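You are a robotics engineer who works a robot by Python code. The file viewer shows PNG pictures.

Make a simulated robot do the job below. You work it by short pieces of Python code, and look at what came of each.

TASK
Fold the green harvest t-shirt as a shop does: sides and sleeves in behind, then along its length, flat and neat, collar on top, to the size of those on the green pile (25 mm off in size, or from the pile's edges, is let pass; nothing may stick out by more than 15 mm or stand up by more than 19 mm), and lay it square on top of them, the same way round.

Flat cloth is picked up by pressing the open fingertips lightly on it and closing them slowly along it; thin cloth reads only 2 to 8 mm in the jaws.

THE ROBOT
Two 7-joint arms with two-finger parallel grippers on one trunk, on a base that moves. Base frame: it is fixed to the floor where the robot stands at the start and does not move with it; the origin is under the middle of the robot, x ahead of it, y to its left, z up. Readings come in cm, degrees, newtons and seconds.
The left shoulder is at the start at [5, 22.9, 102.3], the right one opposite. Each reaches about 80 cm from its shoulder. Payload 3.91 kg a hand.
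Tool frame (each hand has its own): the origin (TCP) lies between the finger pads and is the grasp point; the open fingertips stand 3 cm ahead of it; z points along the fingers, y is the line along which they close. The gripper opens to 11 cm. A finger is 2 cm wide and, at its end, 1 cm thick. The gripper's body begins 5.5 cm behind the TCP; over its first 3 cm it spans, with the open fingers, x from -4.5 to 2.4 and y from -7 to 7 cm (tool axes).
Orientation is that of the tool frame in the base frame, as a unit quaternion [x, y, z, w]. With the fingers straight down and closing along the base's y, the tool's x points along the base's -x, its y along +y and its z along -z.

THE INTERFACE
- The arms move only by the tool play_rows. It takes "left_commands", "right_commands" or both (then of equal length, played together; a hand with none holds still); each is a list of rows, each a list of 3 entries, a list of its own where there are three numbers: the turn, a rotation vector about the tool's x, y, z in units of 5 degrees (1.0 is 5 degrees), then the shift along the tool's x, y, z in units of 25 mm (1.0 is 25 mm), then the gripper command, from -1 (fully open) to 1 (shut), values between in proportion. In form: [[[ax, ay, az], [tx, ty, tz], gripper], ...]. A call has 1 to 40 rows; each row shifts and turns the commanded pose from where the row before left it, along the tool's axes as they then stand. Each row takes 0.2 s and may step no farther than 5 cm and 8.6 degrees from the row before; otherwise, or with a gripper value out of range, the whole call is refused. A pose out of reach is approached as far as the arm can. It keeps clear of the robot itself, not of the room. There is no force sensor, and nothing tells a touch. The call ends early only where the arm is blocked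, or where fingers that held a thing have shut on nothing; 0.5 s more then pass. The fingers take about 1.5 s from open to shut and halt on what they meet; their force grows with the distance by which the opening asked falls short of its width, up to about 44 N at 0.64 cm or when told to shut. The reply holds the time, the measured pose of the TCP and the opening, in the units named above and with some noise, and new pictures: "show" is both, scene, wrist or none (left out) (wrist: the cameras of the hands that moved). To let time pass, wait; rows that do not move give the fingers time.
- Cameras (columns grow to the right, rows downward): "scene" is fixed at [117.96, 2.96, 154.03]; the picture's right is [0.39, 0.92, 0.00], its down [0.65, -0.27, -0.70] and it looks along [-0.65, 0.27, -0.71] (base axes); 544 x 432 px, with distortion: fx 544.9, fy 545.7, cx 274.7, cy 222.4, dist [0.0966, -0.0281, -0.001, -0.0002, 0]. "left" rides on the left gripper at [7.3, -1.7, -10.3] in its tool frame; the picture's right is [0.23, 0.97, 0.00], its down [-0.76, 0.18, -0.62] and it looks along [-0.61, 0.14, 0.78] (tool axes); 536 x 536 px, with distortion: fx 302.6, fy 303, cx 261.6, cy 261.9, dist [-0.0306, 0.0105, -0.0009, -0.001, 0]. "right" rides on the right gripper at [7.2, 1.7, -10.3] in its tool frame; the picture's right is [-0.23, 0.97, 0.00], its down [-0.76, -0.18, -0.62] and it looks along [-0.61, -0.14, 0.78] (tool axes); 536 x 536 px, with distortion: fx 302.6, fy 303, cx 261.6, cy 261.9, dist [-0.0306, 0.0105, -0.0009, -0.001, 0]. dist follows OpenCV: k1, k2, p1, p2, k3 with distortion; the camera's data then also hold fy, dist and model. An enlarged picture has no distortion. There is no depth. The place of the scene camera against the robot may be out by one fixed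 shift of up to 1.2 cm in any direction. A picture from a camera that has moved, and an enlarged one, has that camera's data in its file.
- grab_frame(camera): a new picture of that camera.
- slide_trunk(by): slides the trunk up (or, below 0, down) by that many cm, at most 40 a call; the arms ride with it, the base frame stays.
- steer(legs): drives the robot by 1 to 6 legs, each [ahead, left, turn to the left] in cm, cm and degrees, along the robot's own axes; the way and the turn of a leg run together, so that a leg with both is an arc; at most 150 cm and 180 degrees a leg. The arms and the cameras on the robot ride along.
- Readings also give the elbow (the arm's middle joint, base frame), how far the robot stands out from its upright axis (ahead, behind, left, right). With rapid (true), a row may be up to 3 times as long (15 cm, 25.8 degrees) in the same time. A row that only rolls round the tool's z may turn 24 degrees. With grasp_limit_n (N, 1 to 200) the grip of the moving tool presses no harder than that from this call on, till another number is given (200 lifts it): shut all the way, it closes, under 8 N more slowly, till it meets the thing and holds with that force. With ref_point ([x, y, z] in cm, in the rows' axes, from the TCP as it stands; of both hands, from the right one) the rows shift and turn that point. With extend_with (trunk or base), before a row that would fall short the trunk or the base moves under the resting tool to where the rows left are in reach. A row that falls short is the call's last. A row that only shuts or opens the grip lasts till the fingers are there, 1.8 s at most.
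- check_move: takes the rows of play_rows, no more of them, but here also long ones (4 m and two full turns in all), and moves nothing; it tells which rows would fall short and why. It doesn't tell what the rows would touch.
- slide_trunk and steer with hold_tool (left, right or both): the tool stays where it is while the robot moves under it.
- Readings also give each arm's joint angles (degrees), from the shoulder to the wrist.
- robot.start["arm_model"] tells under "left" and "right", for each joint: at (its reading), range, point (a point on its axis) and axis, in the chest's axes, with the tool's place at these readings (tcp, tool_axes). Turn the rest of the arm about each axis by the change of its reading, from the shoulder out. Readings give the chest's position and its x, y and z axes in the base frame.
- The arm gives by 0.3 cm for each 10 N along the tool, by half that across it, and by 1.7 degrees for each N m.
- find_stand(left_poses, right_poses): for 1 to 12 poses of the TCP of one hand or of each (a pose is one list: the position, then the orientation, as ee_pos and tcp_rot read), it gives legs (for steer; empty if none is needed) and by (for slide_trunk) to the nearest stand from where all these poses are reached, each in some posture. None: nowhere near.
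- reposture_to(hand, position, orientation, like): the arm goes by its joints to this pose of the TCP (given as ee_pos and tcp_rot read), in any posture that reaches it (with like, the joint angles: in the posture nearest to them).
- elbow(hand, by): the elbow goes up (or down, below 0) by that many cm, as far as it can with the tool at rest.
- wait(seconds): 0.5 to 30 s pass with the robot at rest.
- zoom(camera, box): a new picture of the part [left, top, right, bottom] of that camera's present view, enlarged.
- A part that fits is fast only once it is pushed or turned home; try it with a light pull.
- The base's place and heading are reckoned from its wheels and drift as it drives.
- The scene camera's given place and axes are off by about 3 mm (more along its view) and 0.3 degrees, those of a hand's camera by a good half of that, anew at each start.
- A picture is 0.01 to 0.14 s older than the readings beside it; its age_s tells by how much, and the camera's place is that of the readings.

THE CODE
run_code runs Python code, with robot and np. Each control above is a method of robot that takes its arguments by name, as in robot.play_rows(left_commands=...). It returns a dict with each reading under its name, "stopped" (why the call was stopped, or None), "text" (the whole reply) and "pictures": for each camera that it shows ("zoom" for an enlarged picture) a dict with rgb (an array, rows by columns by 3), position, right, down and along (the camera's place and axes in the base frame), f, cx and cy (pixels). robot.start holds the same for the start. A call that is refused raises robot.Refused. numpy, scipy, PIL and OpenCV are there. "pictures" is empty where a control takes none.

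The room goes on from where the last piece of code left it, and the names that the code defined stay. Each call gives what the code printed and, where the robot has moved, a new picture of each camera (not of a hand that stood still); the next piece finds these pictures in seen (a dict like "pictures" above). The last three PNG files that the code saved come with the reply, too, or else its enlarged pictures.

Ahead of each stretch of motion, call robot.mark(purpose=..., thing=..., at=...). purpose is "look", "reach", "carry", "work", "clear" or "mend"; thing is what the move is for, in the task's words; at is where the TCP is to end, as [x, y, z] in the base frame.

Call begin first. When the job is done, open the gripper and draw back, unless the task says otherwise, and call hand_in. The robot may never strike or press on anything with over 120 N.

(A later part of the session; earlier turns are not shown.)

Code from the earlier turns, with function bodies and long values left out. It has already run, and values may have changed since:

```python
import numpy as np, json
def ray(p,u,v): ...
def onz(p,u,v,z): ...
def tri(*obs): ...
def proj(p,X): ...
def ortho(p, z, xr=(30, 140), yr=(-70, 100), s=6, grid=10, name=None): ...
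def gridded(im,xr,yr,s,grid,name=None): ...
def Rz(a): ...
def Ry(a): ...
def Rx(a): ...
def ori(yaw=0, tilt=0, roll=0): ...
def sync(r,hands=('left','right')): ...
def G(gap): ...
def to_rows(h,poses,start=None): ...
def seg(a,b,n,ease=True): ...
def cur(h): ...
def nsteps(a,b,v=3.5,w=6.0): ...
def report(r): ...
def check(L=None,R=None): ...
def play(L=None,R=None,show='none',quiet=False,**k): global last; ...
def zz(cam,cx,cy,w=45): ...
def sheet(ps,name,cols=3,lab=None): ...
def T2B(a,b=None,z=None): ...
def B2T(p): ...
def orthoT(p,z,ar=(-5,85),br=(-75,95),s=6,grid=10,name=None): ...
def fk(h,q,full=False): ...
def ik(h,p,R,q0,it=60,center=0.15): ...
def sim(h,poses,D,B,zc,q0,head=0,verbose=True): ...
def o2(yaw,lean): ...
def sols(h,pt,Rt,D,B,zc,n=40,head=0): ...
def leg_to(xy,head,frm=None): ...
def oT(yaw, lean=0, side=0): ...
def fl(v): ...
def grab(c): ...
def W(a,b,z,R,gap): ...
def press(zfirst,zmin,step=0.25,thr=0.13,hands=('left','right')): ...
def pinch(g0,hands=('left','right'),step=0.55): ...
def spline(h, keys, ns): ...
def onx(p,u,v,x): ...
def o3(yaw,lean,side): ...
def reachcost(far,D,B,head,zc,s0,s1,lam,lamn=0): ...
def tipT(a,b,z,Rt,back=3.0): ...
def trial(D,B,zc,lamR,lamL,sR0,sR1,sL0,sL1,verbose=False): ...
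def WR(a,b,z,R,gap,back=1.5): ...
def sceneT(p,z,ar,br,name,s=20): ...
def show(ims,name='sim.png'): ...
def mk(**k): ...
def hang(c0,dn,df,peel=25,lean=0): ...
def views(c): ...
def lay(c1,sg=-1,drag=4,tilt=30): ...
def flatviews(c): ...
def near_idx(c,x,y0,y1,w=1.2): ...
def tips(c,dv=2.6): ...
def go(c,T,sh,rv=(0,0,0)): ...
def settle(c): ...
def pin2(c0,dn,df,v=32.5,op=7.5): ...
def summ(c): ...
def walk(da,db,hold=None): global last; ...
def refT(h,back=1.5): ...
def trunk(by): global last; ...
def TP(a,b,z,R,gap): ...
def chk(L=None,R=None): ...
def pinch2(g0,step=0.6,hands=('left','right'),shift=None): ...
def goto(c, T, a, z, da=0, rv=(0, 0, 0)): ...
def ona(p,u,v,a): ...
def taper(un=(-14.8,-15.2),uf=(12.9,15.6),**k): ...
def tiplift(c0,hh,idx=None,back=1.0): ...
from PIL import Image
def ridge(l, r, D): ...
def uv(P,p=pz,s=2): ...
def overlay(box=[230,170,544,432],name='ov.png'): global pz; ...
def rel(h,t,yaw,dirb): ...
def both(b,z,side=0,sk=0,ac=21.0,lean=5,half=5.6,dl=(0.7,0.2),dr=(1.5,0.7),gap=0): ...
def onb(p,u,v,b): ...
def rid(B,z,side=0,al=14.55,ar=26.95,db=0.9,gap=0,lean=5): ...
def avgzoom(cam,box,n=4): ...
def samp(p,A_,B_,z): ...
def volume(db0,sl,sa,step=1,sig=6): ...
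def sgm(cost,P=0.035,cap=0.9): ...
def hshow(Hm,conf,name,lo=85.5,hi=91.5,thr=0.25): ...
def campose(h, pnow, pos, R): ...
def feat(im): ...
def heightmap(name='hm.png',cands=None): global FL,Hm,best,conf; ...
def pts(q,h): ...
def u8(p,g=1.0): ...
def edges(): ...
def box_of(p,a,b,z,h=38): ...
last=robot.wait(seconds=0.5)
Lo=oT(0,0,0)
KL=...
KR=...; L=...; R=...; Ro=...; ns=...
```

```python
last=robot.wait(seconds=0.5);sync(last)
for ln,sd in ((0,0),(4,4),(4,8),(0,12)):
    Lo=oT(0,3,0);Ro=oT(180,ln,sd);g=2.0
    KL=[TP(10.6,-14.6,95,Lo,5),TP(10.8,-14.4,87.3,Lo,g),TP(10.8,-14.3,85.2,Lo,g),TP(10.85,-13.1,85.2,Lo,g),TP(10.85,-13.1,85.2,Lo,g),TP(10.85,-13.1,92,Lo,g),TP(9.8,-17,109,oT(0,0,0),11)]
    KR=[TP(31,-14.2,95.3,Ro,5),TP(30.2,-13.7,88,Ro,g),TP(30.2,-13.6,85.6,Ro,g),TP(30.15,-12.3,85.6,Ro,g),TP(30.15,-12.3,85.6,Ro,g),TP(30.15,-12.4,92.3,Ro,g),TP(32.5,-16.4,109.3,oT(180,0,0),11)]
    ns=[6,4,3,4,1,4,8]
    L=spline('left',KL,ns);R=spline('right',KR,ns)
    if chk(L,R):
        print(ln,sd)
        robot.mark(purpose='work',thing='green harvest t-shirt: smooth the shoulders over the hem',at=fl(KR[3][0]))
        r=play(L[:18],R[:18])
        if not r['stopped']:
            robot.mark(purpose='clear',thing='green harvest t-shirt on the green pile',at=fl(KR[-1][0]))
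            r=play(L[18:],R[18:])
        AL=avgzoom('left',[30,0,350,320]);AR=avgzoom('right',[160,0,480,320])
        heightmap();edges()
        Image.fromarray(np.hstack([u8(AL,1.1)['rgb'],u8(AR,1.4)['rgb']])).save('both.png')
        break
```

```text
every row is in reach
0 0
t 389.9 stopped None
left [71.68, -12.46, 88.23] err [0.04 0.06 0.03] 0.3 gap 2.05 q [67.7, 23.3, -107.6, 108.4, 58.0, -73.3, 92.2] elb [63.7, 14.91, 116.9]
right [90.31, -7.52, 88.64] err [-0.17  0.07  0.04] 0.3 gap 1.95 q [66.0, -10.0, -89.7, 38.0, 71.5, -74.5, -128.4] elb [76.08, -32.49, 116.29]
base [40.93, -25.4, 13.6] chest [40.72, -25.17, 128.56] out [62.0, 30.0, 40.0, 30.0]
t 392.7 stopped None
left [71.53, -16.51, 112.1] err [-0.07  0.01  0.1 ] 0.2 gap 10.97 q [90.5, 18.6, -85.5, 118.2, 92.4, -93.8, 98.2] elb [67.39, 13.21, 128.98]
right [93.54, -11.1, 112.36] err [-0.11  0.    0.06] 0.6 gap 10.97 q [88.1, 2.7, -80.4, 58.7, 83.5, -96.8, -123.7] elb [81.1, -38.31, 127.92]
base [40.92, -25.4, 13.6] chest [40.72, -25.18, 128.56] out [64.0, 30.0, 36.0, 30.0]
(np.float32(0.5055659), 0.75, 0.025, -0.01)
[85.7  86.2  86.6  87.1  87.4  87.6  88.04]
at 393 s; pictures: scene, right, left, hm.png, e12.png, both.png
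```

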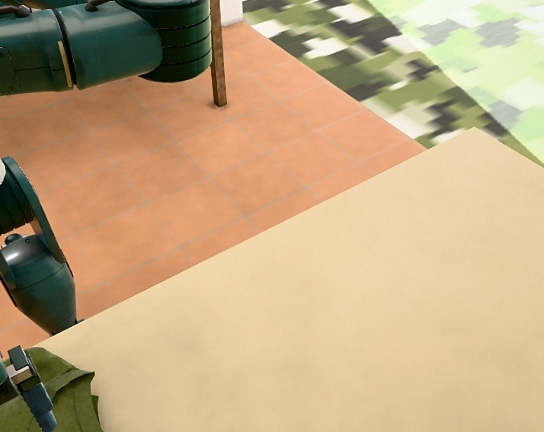

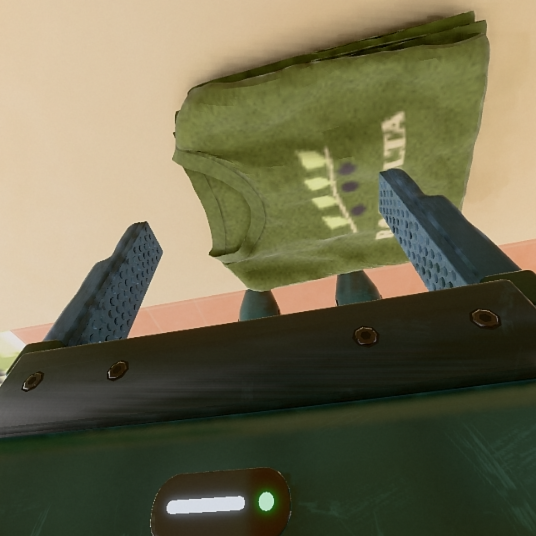

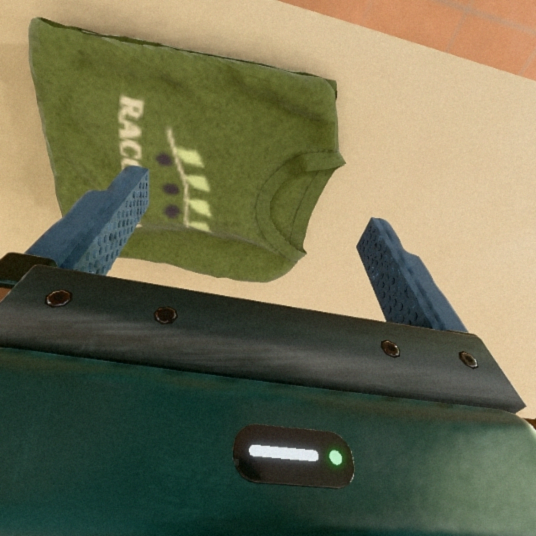

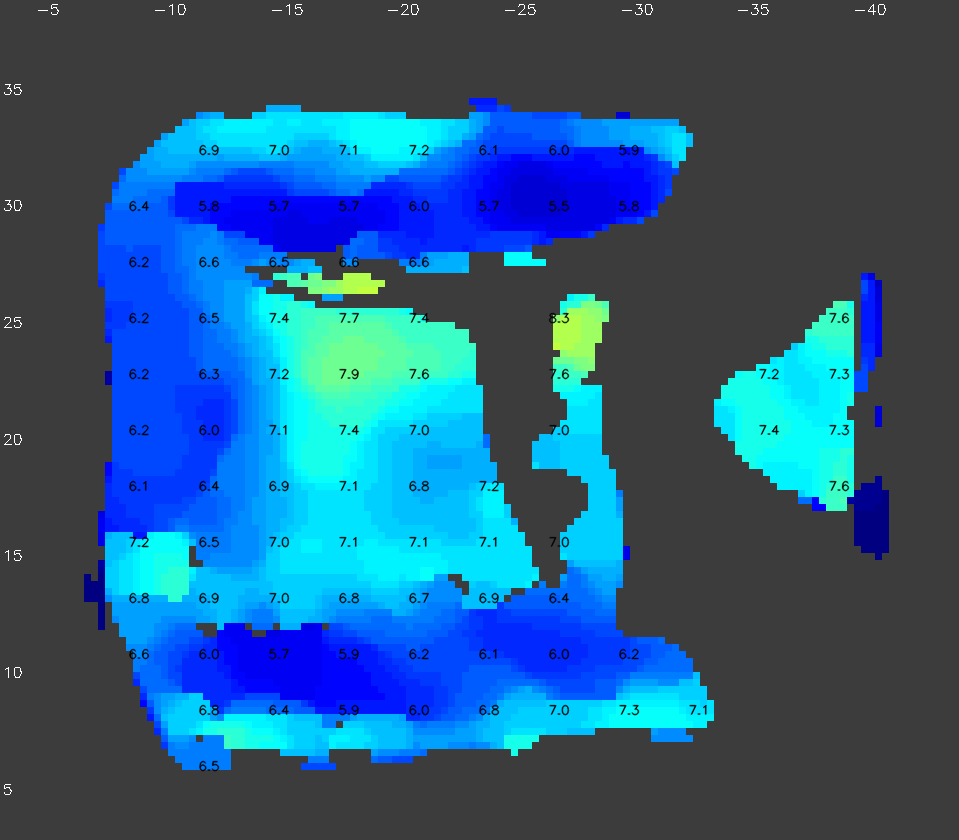

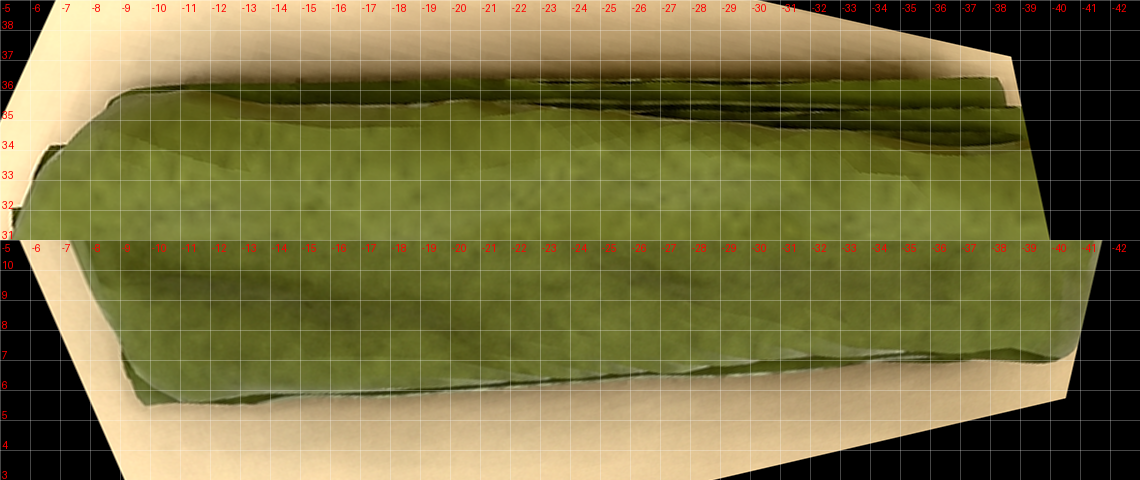

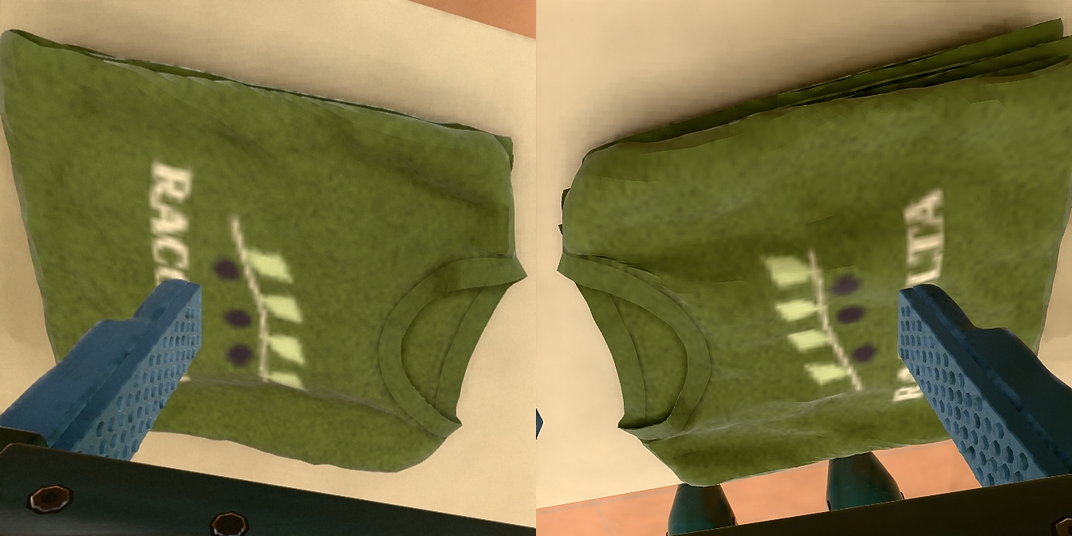

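```python
for ln,sd,mv in ((12,3,False),(12,6,False),(12,4,True)):
    Ro=oT(180,ln,sd);g=7.5
    KR=[TP(36.8,-15.3,96,Ro,8.5),TP(37.9,-14.8,86.8,Ro,g),TP(37.7,-14.8,84.8,Ro,g),TP(35.1,-14.8,84.8,Ro,g),TP(35.1,-14.8,84.8,Ro,g),TP(37.4,-14.8,85.2,Ro,g),TP(37.4,-15.2,93.3,Ro,8),TP(32.5,-17.4,109.3,oT(180,0,0),11)]
    ns=[6,5,3,6,1,3,4,8]
    R=spline('right',KR,ns);L=None
    if mv: L=seg(cur('left'),TP(9.5,-15,109,oT(0,0,0),11),6);L+=[L[-1]]*(len(R)-6)
    if chk(L,R):
        print(ln,sd,mv)
        robot.mark(purpose='work',thing='green harvest t-shirt: square its far edge',at=fl(KR[3][0]))
        r=play(L[:21] if L else None,R[:21])
        if not r['stopped']:
            robot.mark(purpose='clear',thing='green harvest t-shirt on the green pile',at=fl(KR[-1][0]))
            r=play(None,R[21:])
        last=robot.wait(seconds=2)
        AL=avgzoom('left',[20,0,350,330]);AR=avgzoom('right',[160,0,490,330])
        heightmap();edges()
        Image.fromarray(np.hstack([u8(AL,1.1)['rgb'],u8(AR,1.4)['rgb']])).save('both.png')
        break
```

```text
every row is in reach
12 3 False
t 397.2 stopped None
left [71.57, -16.5, 112.0] err [-0.03  0.02  0.  ] 0.3 gap 10.97 q [90.4, 18.7, -85.6, 118.2, 92.4, -93.8, 98.2] elb [67.38, 13.19, 128.9]
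right [95.16, -9.21, 87.75] err [-0.11  0.06  0.02] 0.3 gap 7.41 q [66.3, -3.2, -93.3, 44.3, 65.8, -62.3, -124.6] elb [77.49, -35.9, 116.1]
base [40.93, -25.4, 13.6] chest [40.74, -25.17, 128.54] out [64.0, 30.0, 36.0, 30.0]
t 400.8 stopped None
left [71.58, -16.49, 112.0] err [-0.02  0.03  0.  ] 0.3 gap 10.97 q [90.4, 18.7, -85.6, 118.2, 92.3, -93.8, 98.2] elb [67.38, 13.19, 128.9]
right [93.82, -12.16, 112.27] err [-0.04 -0.08 -0.03] 0.6 gap 11.0 q [87.5, 4.7, -79.7, 60.7, 83.0, -97.2, -123.6] elb [81.32, -39.4, 127.6]
base [40.93, -25.4, 13.6] chest [40.75, -25.16, 128.56] out [64.0, 30.0, 36.0, 30.0]
(np.float32(0.510171), 0.75, 0.025, -0.01)
[85.7 86.1 86.6 87.1 87.4 87.6 87.9]
at 403 s; pictures: scene, right, hm.png, e12.png, both.png
```

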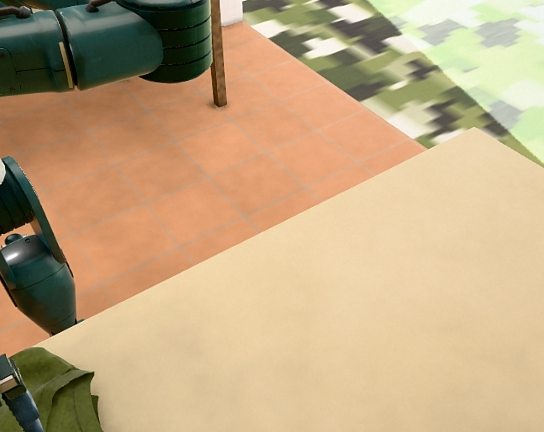

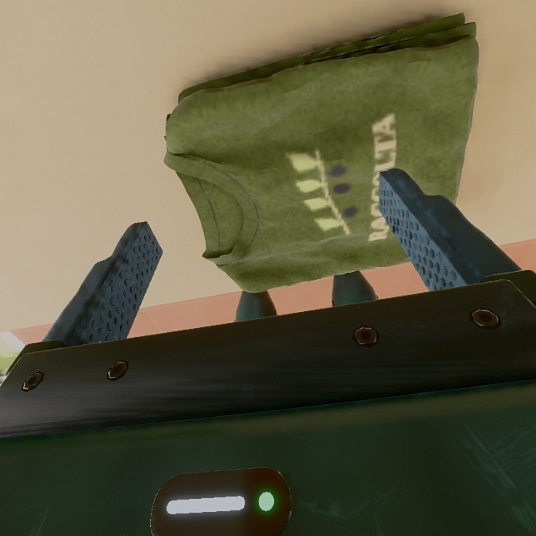

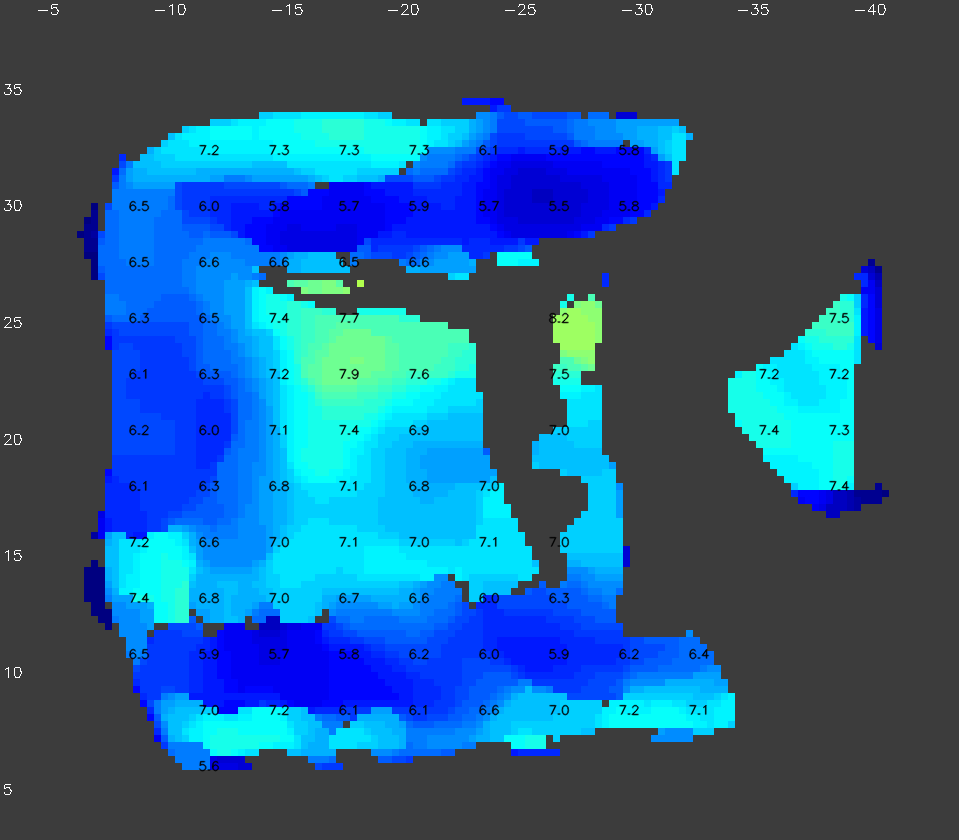

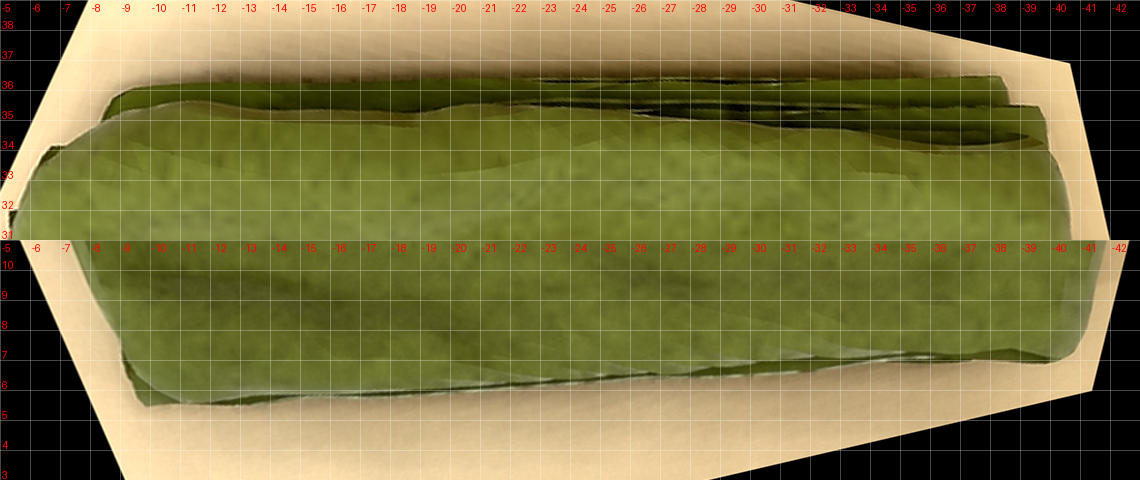

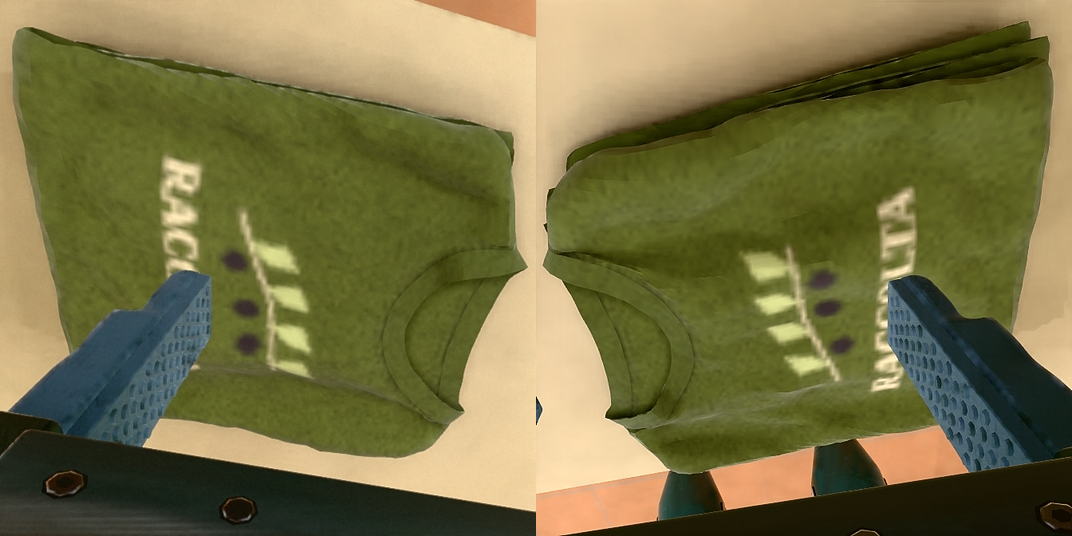

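Request:
hand_in()

```text
Handed in.
```

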